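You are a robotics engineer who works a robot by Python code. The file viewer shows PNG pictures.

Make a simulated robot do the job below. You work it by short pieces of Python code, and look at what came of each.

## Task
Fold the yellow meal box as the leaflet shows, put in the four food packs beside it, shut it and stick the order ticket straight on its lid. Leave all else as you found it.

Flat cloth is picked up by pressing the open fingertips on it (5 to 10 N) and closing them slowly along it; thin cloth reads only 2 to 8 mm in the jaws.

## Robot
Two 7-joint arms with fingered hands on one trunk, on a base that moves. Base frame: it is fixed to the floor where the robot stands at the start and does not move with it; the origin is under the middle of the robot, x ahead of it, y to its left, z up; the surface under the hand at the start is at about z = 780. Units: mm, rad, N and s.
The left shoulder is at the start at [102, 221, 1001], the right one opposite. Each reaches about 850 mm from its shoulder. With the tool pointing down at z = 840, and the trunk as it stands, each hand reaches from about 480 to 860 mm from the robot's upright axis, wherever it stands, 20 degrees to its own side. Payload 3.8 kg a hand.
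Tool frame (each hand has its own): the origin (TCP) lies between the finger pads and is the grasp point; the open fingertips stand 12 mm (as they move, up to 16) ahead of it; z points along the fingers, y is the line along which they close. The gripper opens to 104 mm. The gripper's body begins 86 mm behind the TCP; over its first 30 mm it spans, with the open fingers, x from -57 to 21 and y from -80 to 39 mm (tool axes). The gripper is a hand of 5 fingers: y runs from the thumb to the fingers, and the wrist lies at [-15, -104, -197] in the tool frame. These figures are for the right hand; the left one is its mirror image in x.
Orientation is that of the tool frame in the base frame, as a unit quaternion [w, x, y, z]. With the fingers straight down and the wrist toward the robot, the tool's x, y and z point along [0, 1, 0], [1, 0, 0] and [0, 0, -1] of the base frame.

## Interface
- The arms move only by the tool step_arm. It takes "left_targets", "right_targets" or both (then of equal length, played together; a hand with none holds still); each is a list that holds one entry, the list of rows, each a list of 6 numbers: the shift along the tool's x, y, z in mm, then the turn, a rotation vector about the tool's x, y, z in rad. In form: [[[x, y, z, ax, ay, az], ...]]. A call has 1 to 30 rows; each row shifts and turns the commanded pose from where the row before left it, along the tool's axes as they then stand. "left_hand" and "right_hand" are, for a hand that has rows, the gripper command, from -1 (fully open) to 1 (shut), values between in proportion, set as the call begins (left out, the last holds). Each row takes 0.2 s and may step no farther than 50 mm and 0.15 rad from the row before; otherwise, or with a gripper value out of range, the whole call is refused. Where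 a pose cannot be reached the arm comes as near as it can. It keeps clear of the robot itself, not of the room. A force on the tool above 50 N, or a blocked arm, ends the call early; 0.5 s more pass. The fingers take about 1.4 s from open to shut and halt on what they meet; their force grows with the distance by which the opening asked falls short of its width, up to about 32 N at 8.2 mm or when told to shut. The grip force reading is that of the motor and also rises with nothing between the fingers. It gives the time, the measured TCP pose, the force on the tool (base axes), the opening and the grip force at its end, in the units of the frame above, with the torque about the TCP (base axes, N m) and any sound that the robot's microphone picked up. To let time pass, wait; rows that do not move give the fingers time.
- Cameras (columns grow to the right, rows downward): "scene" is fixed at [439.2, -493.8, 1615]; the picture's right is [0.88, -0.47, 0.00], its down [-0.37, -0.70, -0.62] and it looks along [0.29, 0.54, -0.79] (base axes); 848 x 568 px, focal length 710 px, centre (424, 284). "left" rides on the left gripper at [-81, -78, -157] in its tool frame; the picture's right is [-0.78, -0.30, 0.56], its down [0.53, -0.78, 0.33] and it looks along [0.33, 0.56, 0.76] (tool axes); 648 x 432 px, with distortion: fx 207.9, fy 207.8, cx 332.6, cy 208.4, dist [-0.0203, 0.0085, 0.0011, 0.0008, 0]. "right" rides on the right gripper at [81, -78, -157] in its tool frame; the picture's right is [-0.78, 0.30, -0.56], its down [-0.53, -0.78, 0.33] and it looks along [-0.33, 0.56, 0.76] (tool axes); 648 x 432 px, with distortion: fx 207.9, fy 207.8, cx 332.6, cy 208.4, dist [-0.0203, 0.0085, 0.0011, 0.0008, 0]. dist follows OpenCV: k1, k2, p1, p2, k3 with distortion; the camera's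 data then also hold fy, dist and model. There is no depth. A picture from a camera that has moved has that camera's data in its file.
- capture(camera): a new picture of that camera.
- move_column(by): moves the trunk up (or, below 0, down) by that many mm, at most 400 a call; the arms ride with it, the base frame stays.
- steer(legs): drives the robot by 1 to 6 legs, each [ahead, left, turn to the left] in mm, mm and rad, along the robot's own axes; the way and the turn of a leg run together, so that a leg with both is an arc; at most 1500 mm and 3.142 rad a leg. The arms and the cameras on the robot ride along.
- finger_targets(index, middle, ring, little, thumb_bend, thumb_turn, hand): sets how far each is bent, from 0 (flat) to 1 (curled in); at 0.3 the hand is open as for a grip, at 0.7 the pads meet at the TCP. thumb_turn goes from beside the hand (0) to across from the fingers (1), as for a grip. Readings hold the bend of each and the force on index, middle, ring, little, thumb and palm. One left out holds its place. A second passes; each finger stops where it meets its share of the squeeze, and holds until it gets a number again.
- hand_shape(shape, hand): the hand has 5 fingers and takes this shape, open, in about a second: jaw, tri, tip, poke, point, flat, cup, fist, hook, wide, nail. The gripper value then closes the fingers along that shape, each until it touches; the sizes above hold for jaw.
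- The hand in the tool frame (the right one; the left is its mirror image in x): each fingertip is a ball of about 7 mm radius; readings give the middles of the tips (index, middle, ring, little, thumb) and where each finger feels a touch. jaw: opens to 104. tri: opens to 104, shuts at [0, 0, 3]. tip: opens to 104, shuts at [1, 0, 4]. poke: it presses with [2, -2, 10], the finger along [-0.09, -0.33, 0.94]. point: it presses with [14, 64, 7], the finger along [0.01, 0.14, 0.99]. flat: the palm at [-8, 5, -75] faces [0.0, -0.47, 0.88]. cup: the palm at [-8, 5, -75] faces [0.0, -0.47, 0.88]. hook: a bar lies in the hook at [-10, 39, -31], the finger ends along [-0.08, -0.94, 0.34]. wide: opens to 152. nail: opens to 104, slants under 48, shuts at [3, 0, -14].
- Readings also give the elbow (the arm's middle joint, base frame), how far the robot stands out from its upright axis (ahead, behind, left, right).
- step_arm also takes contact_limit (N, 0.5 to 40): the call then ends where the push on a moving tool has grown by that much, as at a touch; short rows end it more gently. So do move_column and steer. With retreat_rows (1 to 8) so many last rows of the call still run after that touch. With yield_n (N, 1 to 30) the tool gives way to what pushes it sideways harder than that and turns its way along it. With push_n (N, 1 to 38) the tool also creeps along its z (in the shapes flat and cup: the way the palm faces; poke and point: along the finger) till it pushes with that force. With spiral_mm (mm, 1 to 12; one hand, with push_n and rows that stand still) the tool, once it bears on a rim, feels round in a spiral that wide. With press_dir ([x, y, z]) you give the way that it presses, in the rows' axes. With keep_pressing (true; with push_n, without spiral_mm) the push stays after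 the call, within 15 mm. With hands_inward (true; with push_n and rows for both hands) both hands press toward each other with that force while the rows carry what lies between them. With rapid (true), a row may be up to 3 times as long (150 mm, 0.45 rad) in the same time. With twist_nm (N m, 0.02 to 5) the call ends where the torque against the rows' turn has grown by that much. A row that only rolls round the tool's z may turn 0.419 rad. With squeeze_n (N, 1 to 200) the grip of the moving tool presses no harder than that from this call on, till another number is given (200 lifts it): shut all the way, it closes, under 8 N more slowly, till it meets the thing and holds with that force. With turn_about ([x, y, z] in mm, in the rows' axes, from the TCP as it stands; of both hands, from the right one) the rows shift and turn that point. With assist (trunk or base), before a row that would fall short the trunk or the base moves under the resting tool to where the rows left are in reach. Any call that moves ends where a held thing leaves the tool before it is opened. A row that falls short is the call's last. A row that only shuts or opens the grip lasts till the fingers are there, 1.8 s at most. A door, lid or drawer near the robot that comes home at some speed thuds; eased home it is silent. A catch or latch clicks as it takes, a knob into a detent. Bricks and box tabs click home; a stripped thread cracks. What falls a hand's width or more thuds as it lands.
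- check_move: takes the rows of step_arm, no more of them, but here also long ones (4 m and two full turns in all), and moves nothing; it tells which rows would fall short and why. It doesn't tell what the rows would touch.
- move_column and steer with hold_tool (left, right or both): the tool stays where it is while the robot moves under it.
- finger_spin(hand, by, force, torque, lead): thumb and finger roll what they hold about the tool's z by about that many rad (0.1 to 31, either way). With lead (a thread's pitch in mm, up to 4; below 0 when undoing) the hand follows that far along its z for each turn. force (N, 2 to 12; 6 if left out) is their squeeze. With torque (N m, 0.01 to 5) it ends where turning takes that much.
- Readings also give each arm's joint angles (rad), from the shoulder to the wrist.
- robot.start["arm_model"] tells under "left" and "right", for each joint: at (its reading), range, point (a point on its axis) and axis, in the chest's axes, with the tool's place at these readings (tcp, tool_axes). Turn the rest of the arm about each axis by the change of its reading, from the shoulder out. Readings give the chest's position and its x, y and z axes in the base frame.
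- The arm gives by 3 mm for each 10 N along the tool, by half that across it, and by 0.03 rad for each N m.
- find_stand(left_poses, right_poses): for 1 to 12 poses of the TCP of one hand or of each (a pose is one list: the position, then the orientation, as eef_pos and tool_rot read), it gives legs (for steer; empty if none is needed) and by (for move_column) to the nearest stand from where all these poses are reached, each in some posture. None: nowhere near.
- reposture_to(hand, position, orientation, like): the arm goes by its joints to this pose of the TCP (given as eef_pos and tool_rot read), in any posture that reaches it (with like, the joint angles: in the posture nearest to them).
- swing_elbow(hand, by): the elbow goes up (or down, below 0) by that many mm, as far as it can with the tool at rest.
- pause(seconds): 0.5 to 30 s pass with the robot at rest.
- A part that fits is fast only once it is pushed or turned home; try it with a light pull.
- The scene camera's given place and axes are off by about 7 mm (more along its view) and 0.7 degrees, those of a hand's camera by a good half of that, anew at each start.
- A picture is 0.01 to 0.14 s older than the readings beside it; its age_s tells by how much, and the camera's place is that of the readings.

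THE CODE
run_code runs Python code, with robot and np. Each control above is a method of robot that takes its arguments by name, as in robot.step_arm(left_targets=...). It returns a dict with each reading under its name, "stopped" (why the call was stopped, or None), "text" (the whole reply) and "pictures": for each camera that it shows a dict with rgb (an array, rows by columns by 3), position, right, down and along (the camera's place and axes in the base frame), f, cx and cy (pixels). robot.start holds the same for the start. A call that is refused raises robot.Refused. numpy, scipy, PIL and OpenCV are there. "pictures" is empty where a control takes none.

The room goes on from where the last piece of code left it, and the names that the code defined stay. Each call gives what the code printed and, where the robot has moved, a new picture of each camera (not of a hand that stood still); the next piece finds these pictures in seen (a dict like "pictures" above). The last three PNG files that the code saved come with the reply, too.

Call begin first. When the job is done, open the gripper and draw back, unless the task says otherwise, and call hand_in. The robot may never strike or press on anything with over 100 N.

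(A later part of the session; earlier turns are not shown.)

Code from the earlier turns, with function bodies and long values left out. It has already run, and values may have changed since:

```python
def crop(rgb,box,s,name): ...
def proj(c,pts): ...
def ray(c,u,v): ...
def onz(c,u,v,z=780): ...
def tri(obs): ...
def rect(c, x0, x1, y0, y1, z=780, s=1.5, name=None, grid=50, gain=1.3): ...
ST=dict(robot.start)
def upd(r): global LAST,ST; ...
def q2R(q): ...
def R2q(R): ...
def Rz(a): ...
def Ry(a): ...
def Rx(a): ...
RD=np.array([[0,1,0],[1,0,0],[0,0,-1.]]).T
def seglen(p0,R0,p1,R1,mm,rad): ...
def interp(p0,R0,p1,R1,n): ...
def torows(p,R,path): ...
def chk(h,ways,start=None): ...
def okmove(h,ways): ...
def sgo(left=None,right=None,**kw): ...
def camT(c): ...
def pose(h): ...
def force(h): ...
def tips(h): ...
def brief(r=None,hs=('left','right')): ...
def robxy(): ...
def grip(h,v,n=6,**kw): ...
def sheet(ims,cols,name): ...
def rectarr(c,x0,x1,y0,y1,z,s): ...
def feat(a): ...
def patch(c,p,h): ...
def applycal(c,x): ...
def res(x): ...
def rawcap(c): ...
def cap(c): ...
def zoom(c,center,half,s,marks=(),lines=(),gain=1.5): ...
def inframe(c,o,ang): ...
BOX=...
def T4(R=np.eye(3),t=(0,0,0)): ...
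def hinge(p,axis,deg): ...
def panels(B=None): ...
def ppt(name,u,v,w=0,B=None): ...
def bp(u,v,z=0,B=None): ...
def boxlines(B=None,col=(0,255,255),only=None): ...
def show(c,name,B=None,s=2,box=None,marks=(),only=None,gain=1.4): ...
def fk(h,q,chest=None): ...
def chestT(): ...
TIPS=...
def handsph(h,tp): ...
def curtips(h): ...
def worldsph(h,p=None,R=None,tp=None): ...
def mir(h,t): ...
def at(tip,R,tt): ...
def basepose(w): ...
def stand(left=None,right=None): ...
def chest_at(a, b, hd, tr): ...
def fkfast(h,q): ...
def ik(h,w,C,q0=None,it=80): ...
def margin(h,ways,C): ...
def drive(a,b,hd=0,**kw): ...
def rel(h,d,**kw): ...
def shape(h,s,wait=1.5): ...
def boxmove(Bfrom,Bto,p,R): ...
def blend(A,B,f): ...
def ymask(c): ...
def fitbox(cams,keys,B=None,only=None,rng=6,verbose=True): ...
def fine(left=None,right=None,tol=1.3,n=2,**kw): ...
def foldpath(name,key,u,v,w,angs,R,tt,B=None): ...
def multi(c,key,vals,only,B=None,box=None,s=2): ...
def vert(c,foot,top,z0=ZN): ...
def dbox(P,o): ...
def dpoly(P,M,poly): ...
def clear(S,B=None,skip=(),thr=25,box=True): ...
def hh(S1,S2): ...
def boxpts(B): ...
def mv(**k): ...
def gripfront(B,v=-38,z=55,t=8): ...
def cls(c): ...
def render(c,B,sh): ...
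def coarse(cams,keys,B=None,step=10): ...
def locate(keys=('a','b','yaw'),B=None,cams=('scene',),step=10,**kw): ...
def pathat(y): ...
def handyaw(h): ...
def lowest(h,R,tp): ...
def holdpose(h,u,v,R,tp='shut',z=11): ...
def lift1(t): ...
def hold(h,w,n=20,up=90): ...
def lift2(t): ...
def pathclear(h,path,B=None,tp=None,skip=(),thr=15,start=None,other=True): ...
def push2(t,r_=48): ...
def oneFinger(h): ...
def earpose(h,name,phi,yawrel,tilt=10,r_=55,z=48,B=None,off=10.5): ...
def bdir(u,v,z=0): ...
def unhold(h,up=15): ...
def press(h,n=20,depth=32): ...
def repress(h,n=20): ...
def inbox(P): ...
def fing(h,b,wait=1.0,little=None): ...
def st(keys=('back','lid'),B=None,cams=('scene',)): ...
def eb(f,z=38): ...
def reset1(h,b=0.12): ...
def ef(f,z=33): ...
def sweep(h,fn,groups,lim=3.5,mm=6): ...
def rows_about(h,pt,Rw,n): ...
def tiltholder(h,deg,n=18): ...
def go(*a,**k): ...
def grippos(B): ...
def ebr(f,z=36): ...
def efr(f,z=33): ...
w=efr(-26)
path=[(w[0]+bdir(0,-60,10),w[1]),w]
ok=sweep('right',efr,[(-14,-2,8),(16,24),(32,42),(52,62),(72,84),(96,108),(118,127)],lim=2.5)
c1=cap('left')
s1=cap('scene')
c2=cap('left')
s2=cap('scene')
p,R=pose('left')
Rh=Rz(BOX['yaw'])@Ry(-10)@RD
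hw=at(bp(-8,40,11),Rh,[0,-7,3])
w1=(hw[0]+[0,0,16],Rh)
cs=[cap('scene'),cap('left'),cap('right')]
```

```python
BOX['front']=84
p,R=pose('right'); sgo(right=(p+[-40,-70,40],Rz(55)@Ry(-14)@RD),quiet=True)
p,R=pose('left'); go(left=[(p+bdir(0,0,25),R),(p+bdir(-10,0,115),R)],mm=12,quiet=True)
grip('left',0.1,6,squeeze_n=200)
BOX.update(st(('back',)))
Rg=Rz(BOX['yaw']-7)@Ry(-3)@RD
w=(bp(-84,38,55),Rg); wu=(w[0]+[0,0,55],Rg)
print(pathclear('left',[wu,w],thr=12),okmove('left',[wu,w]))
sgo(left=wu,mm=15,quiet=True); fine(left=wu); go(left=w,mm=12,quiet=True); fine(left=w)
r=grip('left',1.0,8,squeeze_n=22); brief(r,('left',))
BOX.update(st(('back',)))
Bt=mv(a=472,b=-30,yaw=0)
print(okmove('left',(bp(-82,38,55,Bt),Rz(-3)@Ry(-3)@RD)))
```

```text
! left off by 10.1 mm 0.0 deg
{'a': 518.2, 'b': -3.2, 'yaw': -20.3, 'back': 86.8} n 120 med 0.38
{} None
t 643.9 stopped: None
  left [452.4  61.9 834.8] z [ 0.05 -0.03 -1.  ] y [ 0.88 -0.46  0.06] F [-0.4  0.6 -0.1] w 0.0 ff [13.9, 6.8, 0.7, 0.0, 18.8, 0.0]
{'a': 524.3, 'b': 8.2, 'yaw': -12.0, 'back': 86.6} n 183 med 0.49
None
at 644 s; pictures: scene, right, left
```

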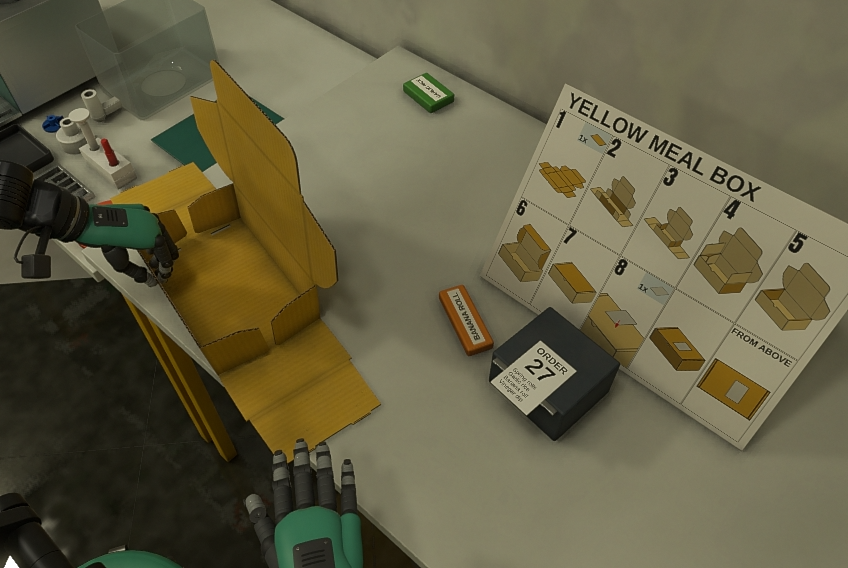

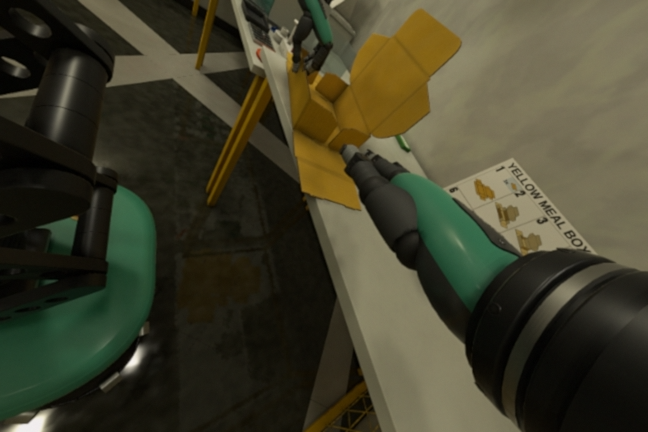

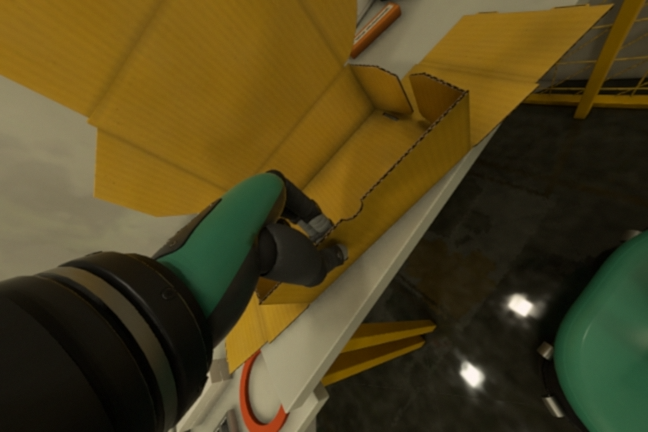

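```python
def carry(h,Bt,tilt=3,n=3,tolyaw=1.5):
    for i in range(n):
        p,R=pose(h); g=inbox(p); off=handyaw(h)-BOX['yaw']
        r=go(**{h:(np.r_[bp(g[0],g[1],0,Bt)[:2],p[2]+(0.5 if i==0 else 0)],Rz(Bt['yaw']+off)@Ry(-tilt)@RD)},mm=6,rad=0.03,quiet=True)
        upd(robot.pause(seconds=1.0))
        BOX.update(locate(('a','b','yaw','back'),dict(BOX,a=Bt['a'],b=Bt['b'],yaw=Bt['yaw'])))
        if abs(BOX['yaw']-Bt['yaw'])<tolyaw and np.hypot(BOX['a']-Bt['a'],BOX['b']-Bt['b'])<4: break
    print(np.round(force(h),1))
carry('left',Bt)
grip('left',0.1,7,squeeze_n=200)
rel('left',[0,0,60],mm=15,quiet=True)
BOX.update(st(('back',)))
cs=[cap('scene'),cap('left'),cap('right')]
sheet([multi(cs[0],'front',[82,86,90],['front','back'],box=(110,190,370,420),s=2.6),multi(cs[1],'front',[82,86,90],['front'],s=1.1)],2,'a.png')
```

```text
{'a': 471.0, 'b': -30.6, 'yaw': -0.4, 'back': 86.2} n 126 med 0.29
[ 0.3 -1.  -0.1]
{'a': 470.8, 'b': -31.0, 'yaw': -0.5, 'back': 86.8} n 137 med 0.47
at 652 s; pictures: scene, left, a.png
```

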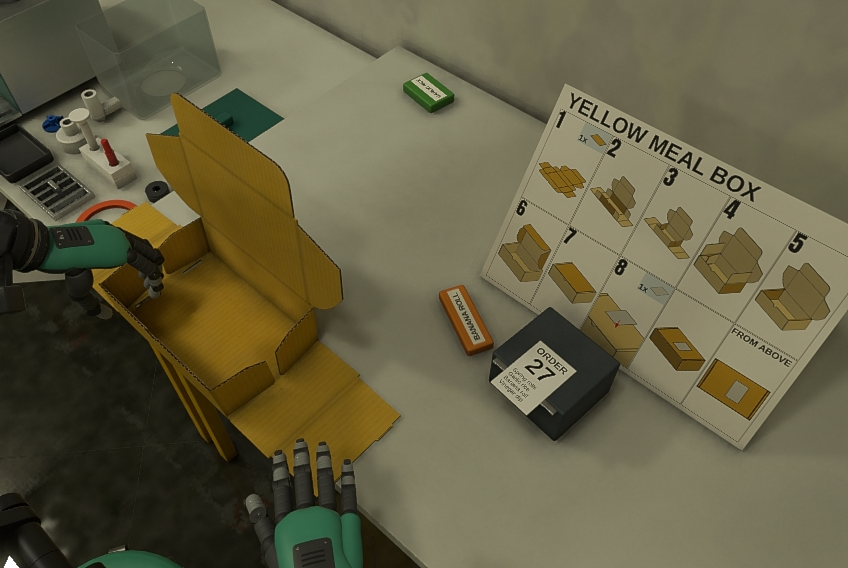

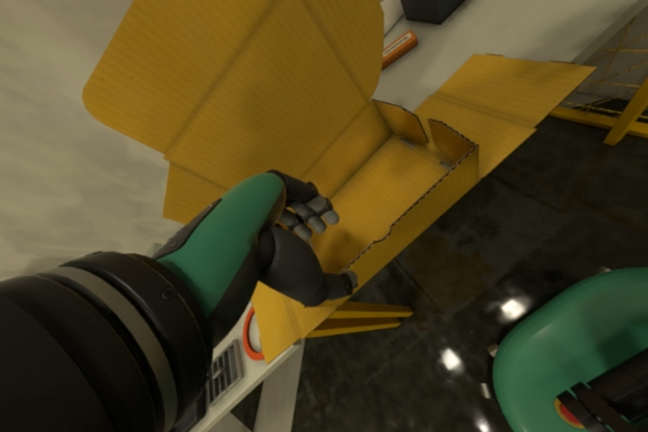

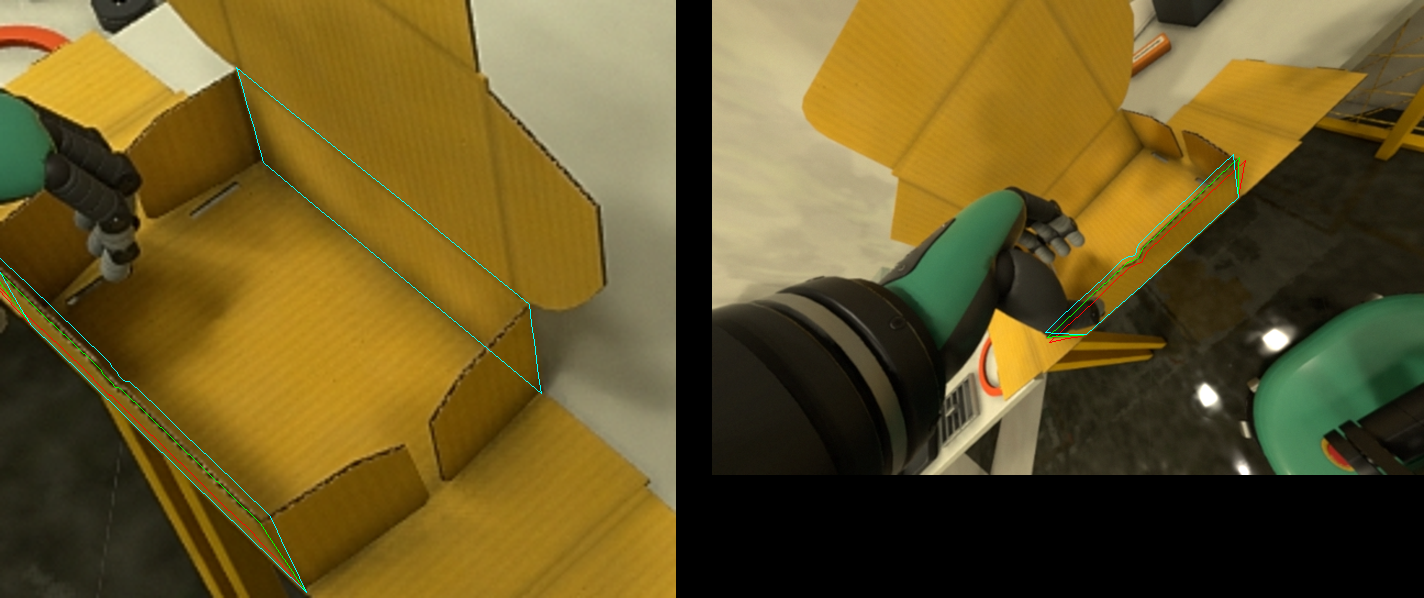

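```python
BOX['front']=87.5; BOX['back']=87
def touchpose(h,R,tp,fi,name,u,v,B,names=None,gap=0.0):
    M=panels(B)[name][0]; n=-M[:3,2]; T=mir(h,np.array(TIPS[tp],float))
    p,_=at(ppt(name,u,v,-60,B),R,T[fi]); Pn=panels(B); names=names or [name]
    for i in range(80):
        S=worldsph(h,p,R,tp); d=min((dpoly(S[:,:3],*Pn[k])-S[:,3]).min() for k in names)-gap
        if d<0.3: break
        p=p-n*max(d*0.8,0.3)
    return (p,R)
def sidepose(h,t):
    s=-1 if h=='right' else 1; n='R' if s<0 else 'L'
    f=np.clip((t-12)/45,0,1); R=Rz(BOX['yaw']-s*(12+50*f))@Ry(-15)@RD
    return touchpose(h,R,'flat',1,'s'+n,-68+48*f,s*(178+4*f),mv(**{'s'+n:t}),['s'+n,'t'+n,'i'+n])
hw=at(bp(-5,30,11),Rz(BOX['yaw'])@Ry(-10)@RD,[0,-7,3]); SH=worldsph('left',*hw,'shut')
sa=[-14,-6,0,6,12,18,25,33,42,52,62,72,82,90]
for t in sa:
    w=sidepose('right',t); S=worldsph('right',*w,'flat'); print(t,np.round(w[0]),inbox(np.array(TIPS['flat'])@w[1].T+w[0])[:3].round().tolist(),clear(S,mv(sR=t),thr=15),hh(S,SH))
for a,b,tr in[(10,-150,250),(-60,-30,250),(-110,-30,250),(-110,-30,200),(-60,-30,300)]:
    C=chest_at(a,b,0,tr); print(a,b,tr,[round(float(margin('right',[sidepose('right',t)],C)),2) for t in(-14,30,90)],round(float(margin('left',[hw],C)),2))
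```

```text
-14 [ 304. -210.  701.] [[-83.0, -151.0, -30.0], [-68.0, -171.0, -34.0], [-72.0, -194.0, -30.0]] {'sR': 0, 'tR': 2, 'iR': 5, 'table': 14} 169
-6 [ 304. -215.  711.] [[-83.0, -156.0, -20.0], [-68.0, -176.0, -24.0], [-72.0, -199.0, -20.0]] {'sR': 0, 'tR': 2, 'iR': 4, 'table': 14} 161
0 [ 304. -217.  719.] [[-83.0, -158.0, -12.0], [-68.0, -178.0, -16.0], [-72.0, -201.0, -12.0]] {'sR': 0, 'tR': 2, 'iR': 4, 'table': 14} 155
6 [ 304. -218.  727.] [[-83.0, -159.0, -4.0], [-68.0, -179.0, -8.0], [-72.0, -203.0, -4.0]] {'sR': 0, 'tR': 2, 'iR': 3, 'table': 14} 149
12 [ 304. -219.  731.] [[-83.0, -160.0, -0.0], [-68.0, -180.0, -4.0], [-72.0, -204.0, -1.0]] {'sR': 0, 'tR': 6, 'iR': 7, 'table': 14} 146
18 [ 312. -232.  734.] [[-79.0, -164.0, 3.0], [-62.0, -182.0, -1.0], [-63.0, -206.0, 3.0]] {'sR': 0, 'table': 7, 'tR': 8, 'iR': 8} 148
25 [ 323. -247.  739.] [[-74.0, -168.0, 8.0], [-54.0, -184.0, 4.0], [-52.0, -207.0, 7.0]] {'sR': 0, 'table': 1, 'tR': 12, 'iR': 13} 150
33 [ 338. -261.  747.] [[-68.0, -171.0, 16.0], [-46.0, -183.0, 12.0], [-40.0, -206.0, 16.0]] {'sR': 0, 'table': 5, 'tR': 7, 'iR': 12} 150
42 [ 357. -270.  760.] [[-60.0, -170.0, 29.0], [-36.0, -178.0, 26.0], [-26.0, -200.0, 29.0]] {'sR': 0, 'tR': 0, 'iR': 2} 145
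52 [ 381. -276.  773.] [[-50.0, -167.0, 42.0], [-25.0, -171.0, 38.0], [-12.0, -190.0, 41.0]] {'sR': 0, 'tR': 4, 'iR': 6} 143
62 [ 393. -273.  782.] [[-45.0, -161.0, 51.0], [-20.0, -162.0, 47.0], [-5.0, -180.0, 50.0]] {'sR': 0, 'tR': 7, 'iR': 9} 136
72 [ 394. -264.  788.] [[-45.0, -152.0, 57.0], [-20.0, -153.0, 53.0], [-5.0, -171.0, 56.0]] {'sR': 0, 'tR': 8, 'iR': 12} 125
82 [ 394. -254.  792.] [[-45.0, -142.0, 61.0], [-20.0, -143.0, 57.0], [-5.0, -161.0, 60.0]] {'sR': 0, 'eFR': 7, 'tR': 10, 'iR': 14} 115
90 [ 394. -245.  794.] [[-45.0, -133.0, 63.0], [-20.0, -134.0, 59.0], [-5.0, -152.0, 62.0]] {'eFR': -1, 'sR': 0, 'tR': 11} 107
10 -150 250 [0.36, 0.22, 0.39] 0.37
-60 -30 250 [0.39, 0.42, 0.72] 0.74
-110 -30 250 [0.5, 0.56, 0.91] 0.69
-110 -30 200 [0.27, 0.35, 0.72] 0.65
-60 -30 300 [0.64, 0.65, 0.94] 0.7
at 652 s; pictures: none, as the robot has not moved
```

```python
def sidepose(h,t):
    s=-1 if h=='right' else 1; n='R' if s<0 else 'L'
    f=np.clip((t-24)/36,0,1); R=Rz(BOX['yaw']-s*(12+50*f))@Ry(-15)@RD
    return touchpose(h,R,'flat',1,'s'+n,-68+48*f,s*(180+2*f),mv(**{'s'+n:t}),['s'+n,'t'+n,'i'+n])
print([clear(worldsph('right',*sidepose('right',t),'flat'),box=False,thr=20) for t in(12,20,26,33,42)])
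go(left=(bp(-30,30,150),Rz(0)@Ry(-12)@RD),lh=1.0,squeeze_n=5,quiet=True)
rel('right',[20,-100,30],quiet=True)
drive(-80,-30)
def holdbase(h,u,v,yaw=0,tilt=10,n=18):
    R=Rz(BOX['yaw']+yaw)@Ry(-tilt)@RD; hw=at(bp(u,v,11),R,[0,-7,3]); w1=(hw[0]+[0,0,16],R); path=[(hw[0]+bdir(-5,0,125),R),w1]
    print('holdpath',pathclear(h,path,tp='shut',skip=('base','table'),thr=15))
    sgo(**{h:path},mm=22,quiet=True,**{h[0]+'h':1.0},squeeze_n=5); fine(**{h:w1}); press(h,n)
holdbase('left',-5,30)
BOX.update(st(('back',)))
w0=sidepose('right',-12); pre=(w0[0]+[-45,0,0],w0[1]); path=[(pre[0]+[0,-40,90],pre[1]),pre]
print(pathclear('right',path,thr=25),okmove('right',path+[sidepose('right',t) for t in sa]))
```

```text
[{'table': 14}, {'table': 14}, {'table': 12}, {'table': 8}, {'table': 16}]
at [-79.4 -30.6   0.9] None
holdpath {}
t 664.9 stopped: None
  left [470.3  -3.1 794.7] z [ 0.18 -0.01 -0.98] y [ 0.98 -0.01  0.18] F [-5.6  1.5 17.6] w 0.0 ff [0.1, 0.0, 0.0, 0.0, 23.7, 0.0]
{'a': 471.2, 'b': -30.7, 'yaw': -0.6, 'back': 86.8} n 124 med 0.25
{'sR': 25} None
at 665 s; pictures: scene, right, left
```

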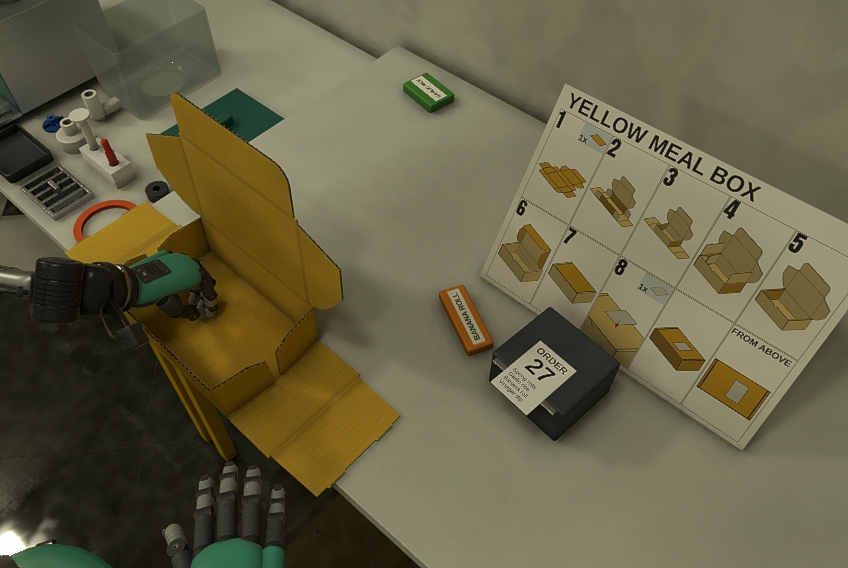

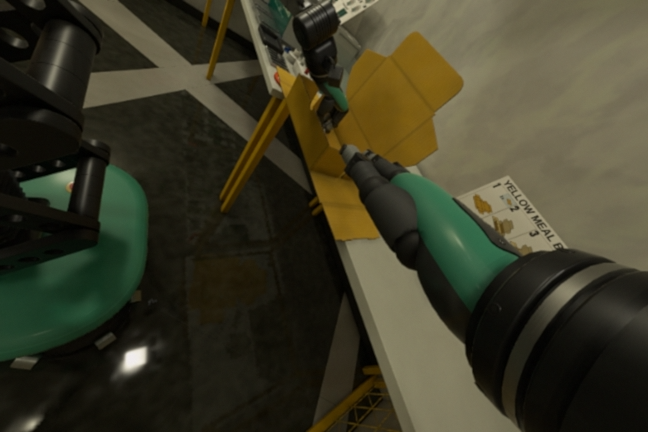

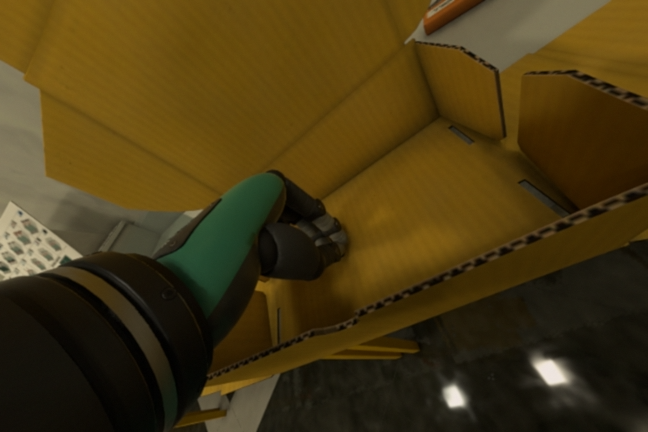

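```python
sgo(right=path,quiet=True); fine(right=pre)
r=go(right=w0,mm=5,contact_limit=4,quiet=True); print(inbox(tips('right')).round().tolist())
def raise_side(h,groups,lim=5):
    for A in groups:
        r=go(**{h:[sidepose(h,t) for t in A]},mm=6,rad=0.06,quiet=True); print(A[-1],np.round(force(h),1),r[h+'_finger forces'])
        if r['stopped'] or max(r[h+'_finger forces'])>lim: return False
    return True
ok=(not r['stopped']) and raise_side('right',[(-6,0,6,12),(18,25),(33,42),(52,62)])
sheet([multi(cap('scene'),'sR',[50,60,70],['sR','iR'],box=(170,260,430,520),s=2.5),show(cap('left'),None,mv(sR=60),s=1.1)],2,'a.png')
```

```text
[[-83.0, -154.0, -28.0], [-69.0, -175.0, -31.0], [-73.0, -198.0, -29.0], [-94.0, -225.0, -27.0], [-133.0, -135.0, -19.0]]
12 [-0.7  0.1 -0.6] [0.0, 1.6, 0.0, 0.0, 0.0, 0.0]
25 [-1.3  0.3 -3. ] [1.0, 1.6, 0.0, 0.0, 0.0, 0.0]
42 [-0.9 -1.  -2.5] [0.0, 2.2, 0.0, 0.0, 0.1, 0.0]
62 [ 0.5 -2.4 -0.2] [2.0, 0.0, 0.1, 0.0, 0.1, 0.1]
at 680 s; pictures: scene, right, left, a.png
```

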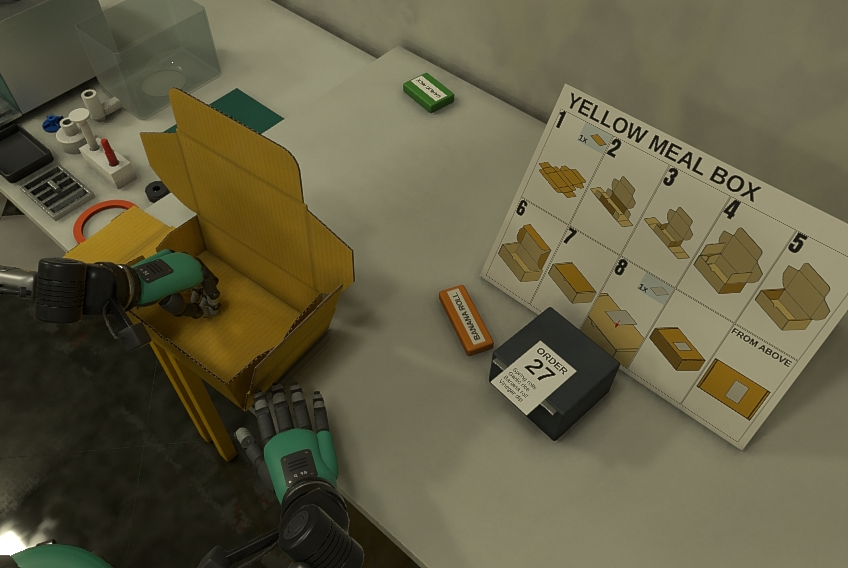

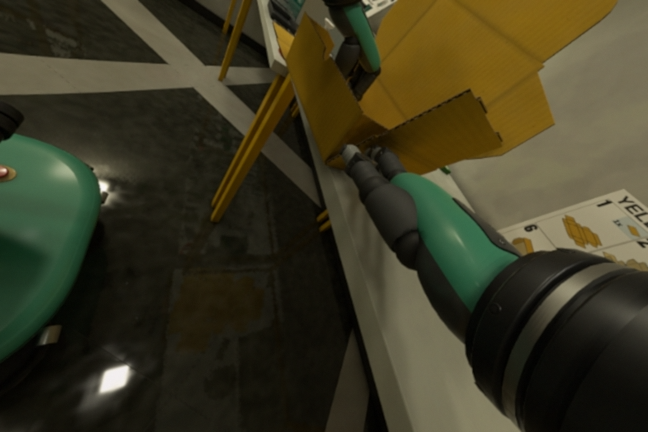

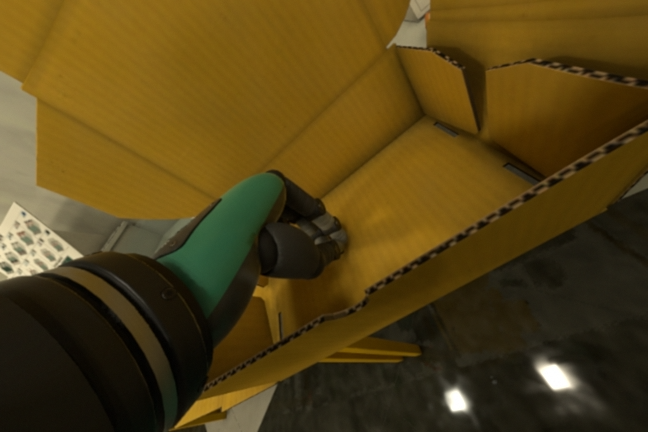

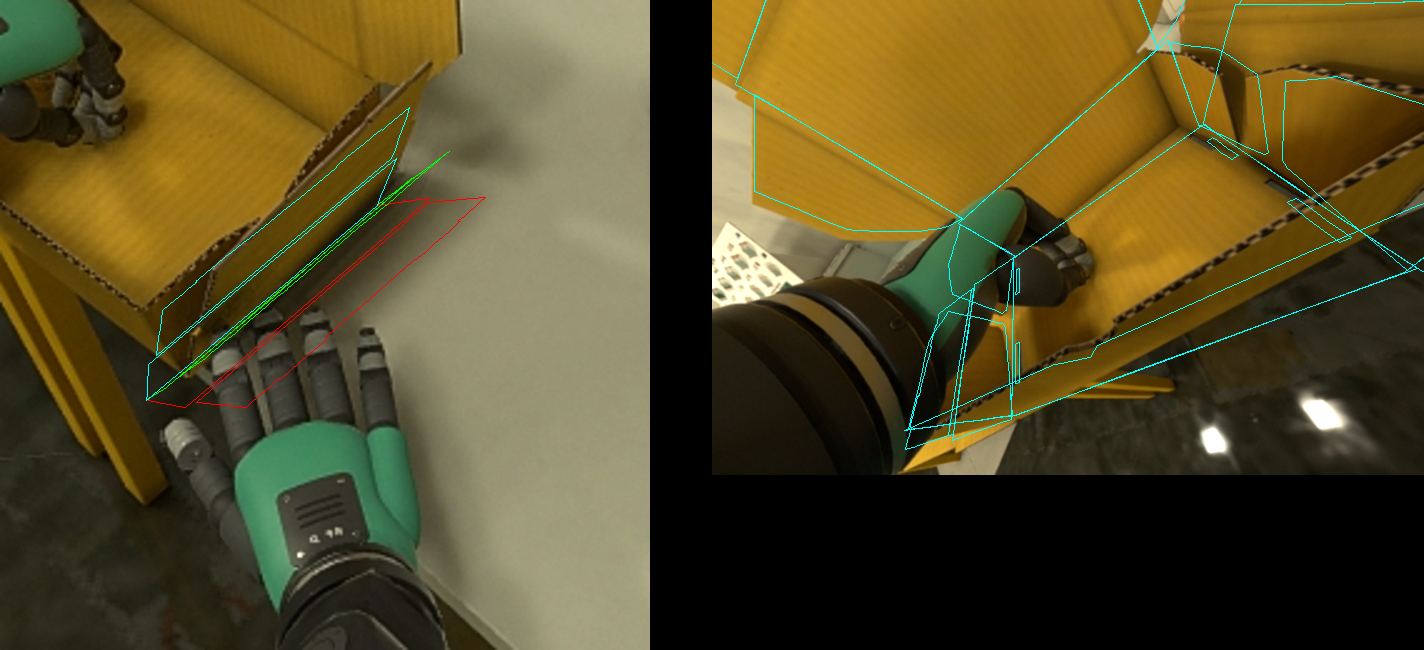

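```python
Bq=locate(('a','b','yaw','back','sR'),mv(yaw=7,sR=60),cams=('scene','left'),step=6)
sheet([show(cap('scene'),None,Bq,box=(60,60,430,450),s=1.8),show(cap('left'),None,Bq,s=1.1)],2,'a.png'); brief()
```

```text
{'a': 479.8, 'b': -31.0, 'yaw': 4.8, 'back': 85.7, 'sR': 72.3} n 134 med 0.47
t 679.6 stopped: None
  left [473.7  -3.2 793.6] z [ 0.19 -0.01 -0.98] y [ 0.98 -0.01  0.19] F [ 4.1  0.6 18.2] w 0.0 ff [0.0, 12.0, 0.0, 0.0, 16.2, 0.0]
  right [ 394.8 -272.   782.6] z [ 0.12  0.23 -0.97] y [0.46 0.85 0.26] F [ 0.5 -2.4 -0.2] w 96.1 ff [2.0, 0.0, 0.1, 0.0, 0.1, 0.1]
at 680 s; pictures: a.png
```

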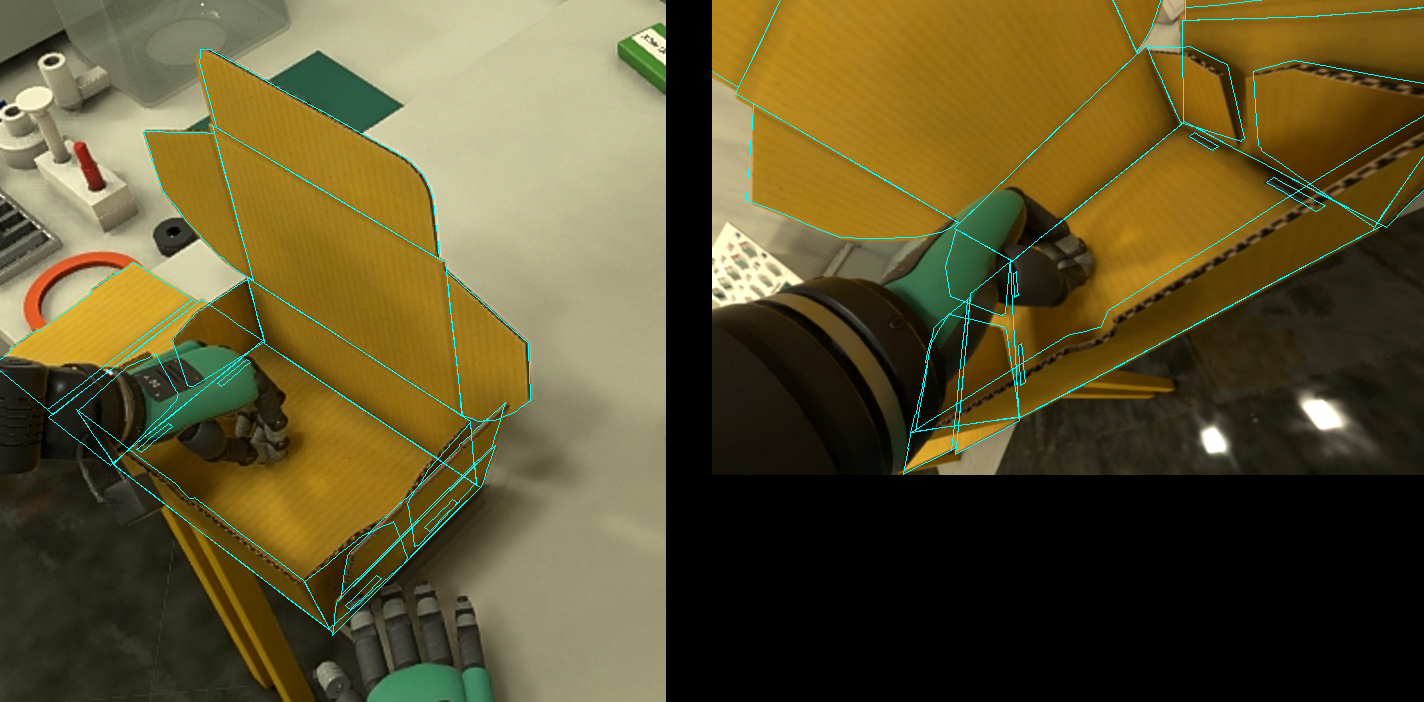

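```python
BOX.update(Bq); BOX['front']=84.5
def sidepush(h,t,r_=52):
    s=-1 if h=='right' else 1; n='R' if s<0 else 'L'
    R=Rz(BOX['yaw']-s*72)@Ry(-8)@RD
    return touchpose(h,R,'flat',1,'s'+n,2,s*(124+r_),mv(**{'s'+n:t}),['s'+n,'t'+n,'i'+n])
print([clear(worldsph('right',*sidepush('right',t)),mv(sR=t),thr=15) for t in(50,70,90)])
p,R=pose('right'); go(right=(p+bdir(-3,-22,-6),R),mm=5,quiet=True); print(np.round(force('right'),1),ST['right_finger forces'])
go(right=sidepush('right',45),mm=8,rad=0.06,quiet=True); print(np.round(force('right'),1),ST['right_finger forces'])
for A in((55,65,72),(78,84),(88,91)):
    r=go(right=[sidepush('right',t) for t in A],mm=4,quiet=True); print(A[-1],np.round(force('right'),1),r['right_finger forces'])
    if max(r['right_finger forces'])>5: break
Bq=locate(('a','b','yaw','back','sR'),mv(sR=89),cams=('scene','left'),step=3)
sheet([show(cap('scene'),None,Bq,box=(60,60,430,450),s=1.8),show(cap('left'),None,Bq,s=1.1)],2,'a.png')
```

```text
[{'sR': -5, 'tR': -1, 'iR': 1}, {'sR': -3, 'tR': 5, 'iR': 9}, {'eFR': -2, 'sR': 0, 'eBR': 1, 'tR': 11}]
[-0.4 -0.5  0.2] [0.6, 0.1, 0.1, 0.0, 0.1, 0.1]
[-0.  -0.4 -0.7] [0.1, 0.4, 0.0, 0.0, 0.1, 0.0]
72 [-0.1 -2.4 -1.9] [0.1, 2.5, 0.0, 0.0, 0.0, 0.1]
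84 [ 0.6 -2.1 -0.3] [0.1, 2.0, 0.0, 0.1, 0.0, 0.1]
91 [ 0.5 -4.1 -0.5] [0.0, 3.5, 0.0, 0.0, 0.0, 0.0]
{'a': 479.7, 'b': -30.1, 'yaw': 4.8, 'back': 85.2, 'sR': 87.8} n 144 med 0.46
at 688 s; pictures: scene, right, a.png
```

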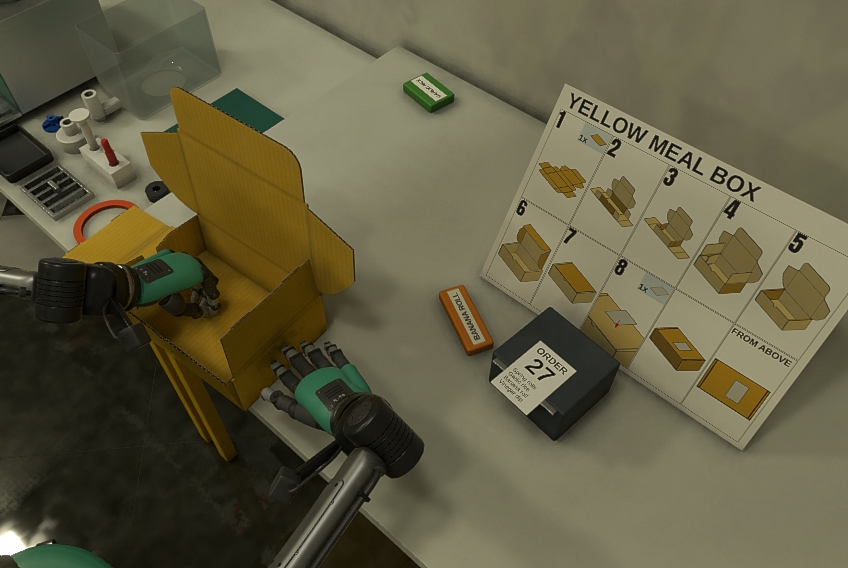

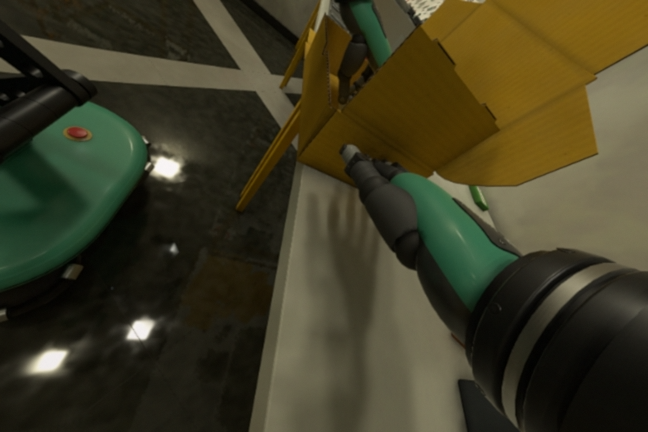

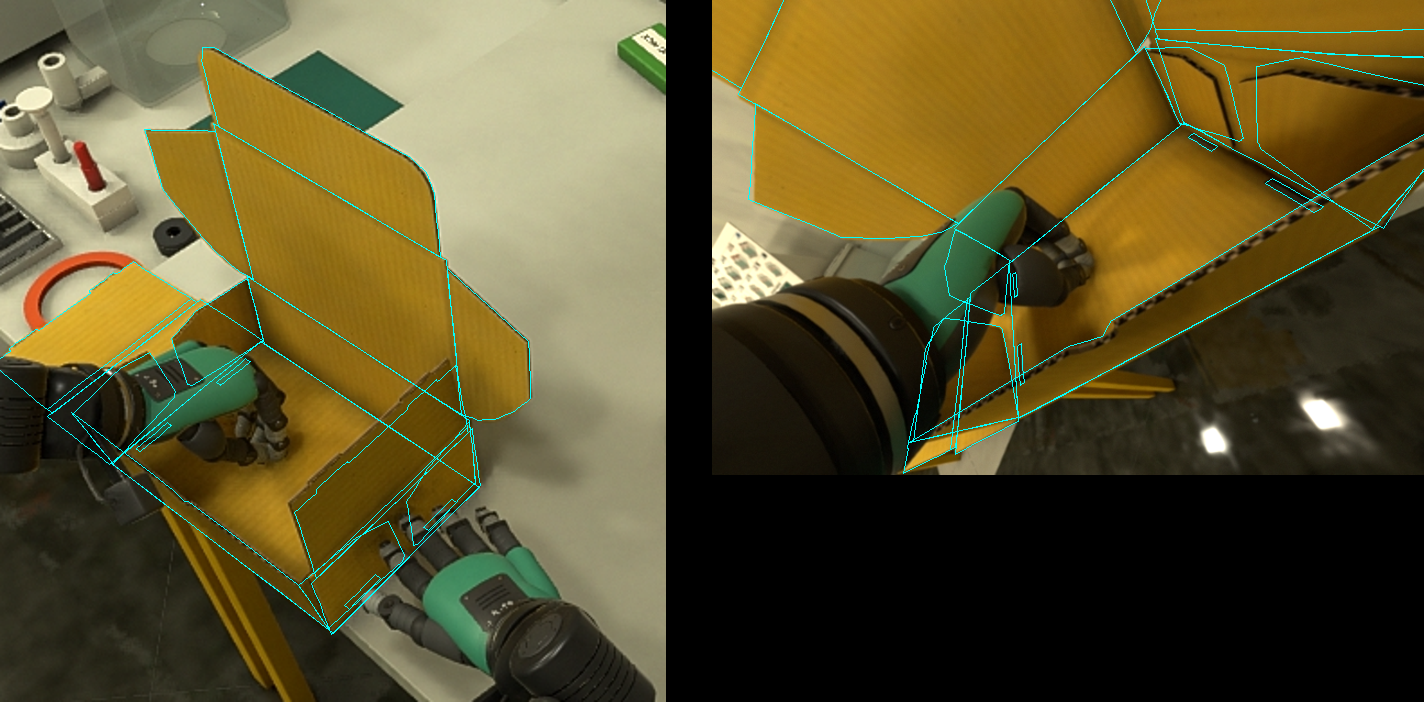

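```python
BOX.update(Bq)
go(right=[sidepush('right',t) for t in(82,72,62,52,42)],mm=6,quiet=True); print(ST['right_finger forces'])
p,R=pose('right'); go(right=(p+bdir(-10,-90,10),R),quiet=True)
BOX.update(locate(('a','b','yaw','back','sR','iR'),mv(sR=52),cams=('scene','right','left'),step=4))
sheet([show(cap('scene'),None,box=(60,60,430,450),s=1.8),show(cap('left'),None,s=1.1),show(cap('right'),None,s=1.1)],2,'a.png')
```

```text
[0.1, 0.1, 0.1, 0.0, 0.0, 0.1]
{'a': 479.5, 'b': -30.7, 'yaw': 4.8, 'back': 85.2, 'sR': 55.5, 'iR': -4.3} n 206 med 0.53
at 691 s; pictures: scene, right, a.png
```

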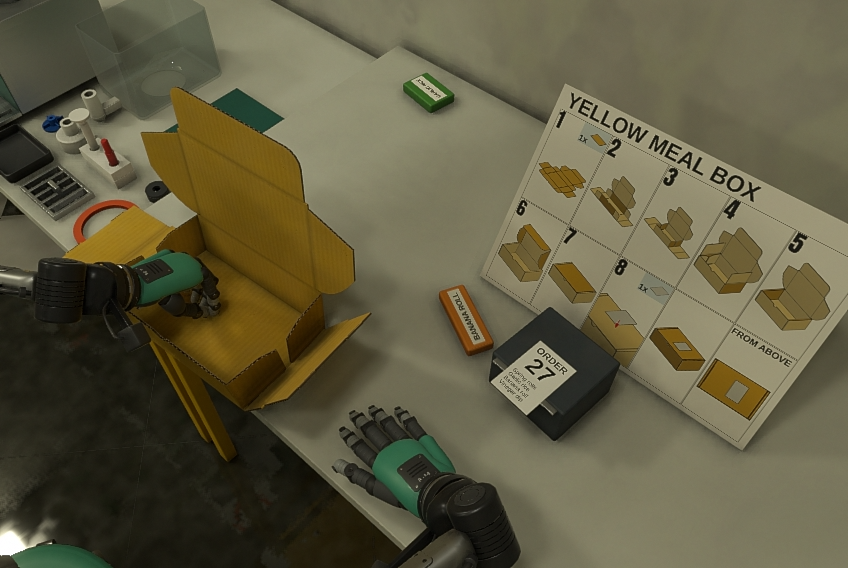

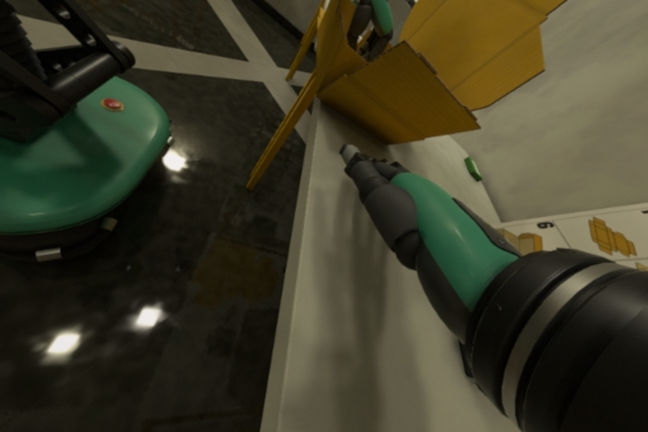

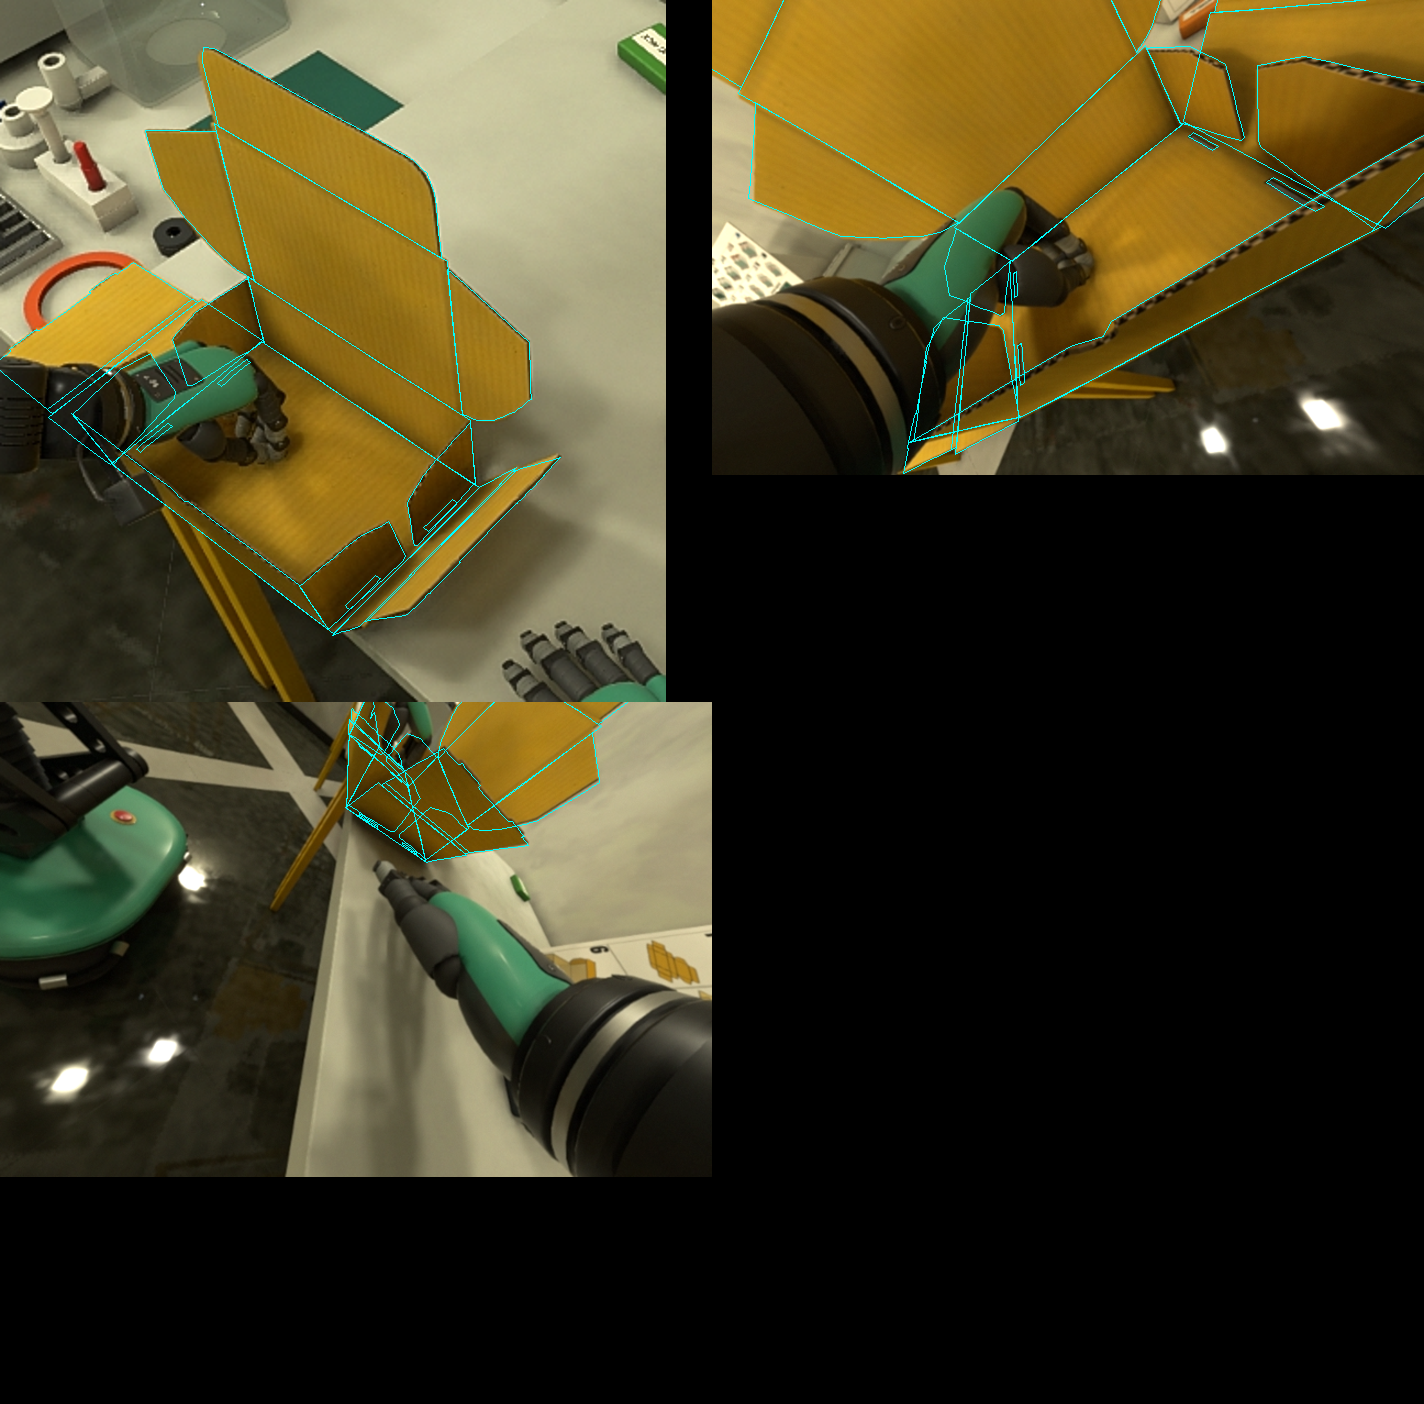

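```python
BOX['iR']=-4
p,R=pose('left'); path=[(p+bdir(0,0,25),R),(p+bdir(-10,0,130),R),(np.array([380,280,900.]),Rz(-15)@Ry(-14)@RD)]
print(pathclear('left',path,skip=('base','table'))); sgo(left=path,mm=20,quiet=True)
upd(robot.hand_shape(shape='flat',hand='left'))
p,R=pose('right'); sgo(right=[(p+[-20,0,150],R),(bp(-40,-60,175),Rz(BOX['yaw']+10)@Ry(-12)@RD)],quiet=True)
shape('right','jaw',1.0)
holdbase('right',-12,-25,n=22)
BOX.update(st(('back',),cams=('scene','right')))
def sidepose(h,t):
    s=-1 if h=='right' else 1; n='R' if s<0 else 'L'
    f=np.clip((t-28)/40,0,1); R=Rz(BOX['yaw']-s*(15+45*f))@Ry(-14)@RD
    return touchpose(h,R,'flat',1,'s'+n,-66+34*f,s*(178-6*f),mv(**{'s'+n:t}),['s'+n,'t'+n,'i'+n])
for t in sa:
    w=sidepose('left',t); S=worldsph('left',*w,'flat'); print(t,inbox(mir('left',TIPS['flat'])@w[1].T+w[0])[:3].round().tolist(),clear(S,mv(sL=t),thr=15),hh(S,worldsph('right')))
w0=sidepose('left',-12); pre=(w0[0]+[-45,0,0],w0[1]); path=[(pre[0]+[0,30,90],pre[1]),pre]
print(pathclear('left',path,thr=25),okmove('left',path+[sidepose('left',t) for t in sa]))
```

```text
{}
  ! left off by 9.3 mm 1.2 deg
holdpath {}
t 710.6 stopped: None
  right [474.4 -54.3 796.2] z [ 0.18  0.02 -0.98] y [0.98 0.08 0.18] F [-6.7 -1.6 22.1] w 0.1 ff [0.2, 0.1, 0.1, 0.1, 26.8, 0.1]
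{'a': 480.5, 'b': -30.3, 'yaw': 4.9, 'back': 85.4} n 173 med 0.53
-14 [[-82.0, 151.0, -32.0], [-66.0, 170.0, -36.0], [-69.0, 194.0, -33.0]] {'sL': 0, 'tL': 3, 'iL': 4, 'table': 15} 169
-6 [[-82.0, 156.0, -22.0], [-66.0, 175.0, -26.0], [-69.0, 199.0, -22.0]] {'sL': 0, 'tL': 2, 'iL': 4} 162
0 [[-82.0, 159.0, -13.0], [-66.0, 178.0, -17.0], [-69.0, 202.0, -14.0]] {'sL': 0, 'tL': 2, 'iL': 3} 155
6 [[-82.0, 160.0, -4.0], [-66.0, 179.0, -8.0], [-69.0, 203.0, -5.0]] {'sL': 0, 'tL': 1, 'iL': 2} 147
12 [[-82.0, 161.0, -0.0], [-66.0, 180.0, -4.0], [-69.0, 204.0, -1.0]] {'sL': 0, 'tL': 5, 'iL': 6} 144
18 [[-82.0, 162.0, 4.0], [-66.0, 181.0, -0.0], [-69.0, 205.0, 3.0]] {'sL': 0, 'tL': 10, 'iL': 10} 141
25 [[-82.0, 163.0, 9.0], [-66.0, 182.0, 5.0], [-69.0, 205.0, 9.0]] {'sL': 0, 'tL': 14, 'iL': 14} 137
33 [[-80.0, 163.0, 16.0], [-62.0, 181.0, 11.0], [-62.0, 204.0, 15.0]] {'sL': 0, 'table': 15} 134
42 [[-75.0, 164.0, 23.0], [-54.0, 178.0, 19.0], [-50.0, 201.0, 22.0]] {'sL': 0, 'table': 15} 134
52 [[-69.0, 161.0, 33.0], [-46.0, 170.0, 29.0], [-37.0, 192.0, 33.0]] {'sL': 0, 'tL': 8, 'iL': 12} 130
62 [[-62.0, 156.0, 41.0], [-37.0, 160.0, 37.0], [-25.0, 181.0, 41.0]] {'sL': 0, 'tL': 10, 'iL': 12} 128
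72 [[-57.0, 148.0, 47.0], [-32.0, 150.0, 43.0], [-17.0, 169.0, 47.0]] {'sL': 0, 'tL': 13} 124
82 [[-57.0, 140.0, 51.0], [-32.0, 142.0, 47.0], [-17.0, 161.0, 51.0]] {'sL': 0, 'eFL': 8} 115
90 [[-57.0, 133.0, 53.0], [-32.0, 135.0, 49.0], [-17.0, 154.0, 53.0]] {'sL': 0, 'eFL': 1} 109
{'sL': 22} None
at 711 s; pictures: scene, right, left
```

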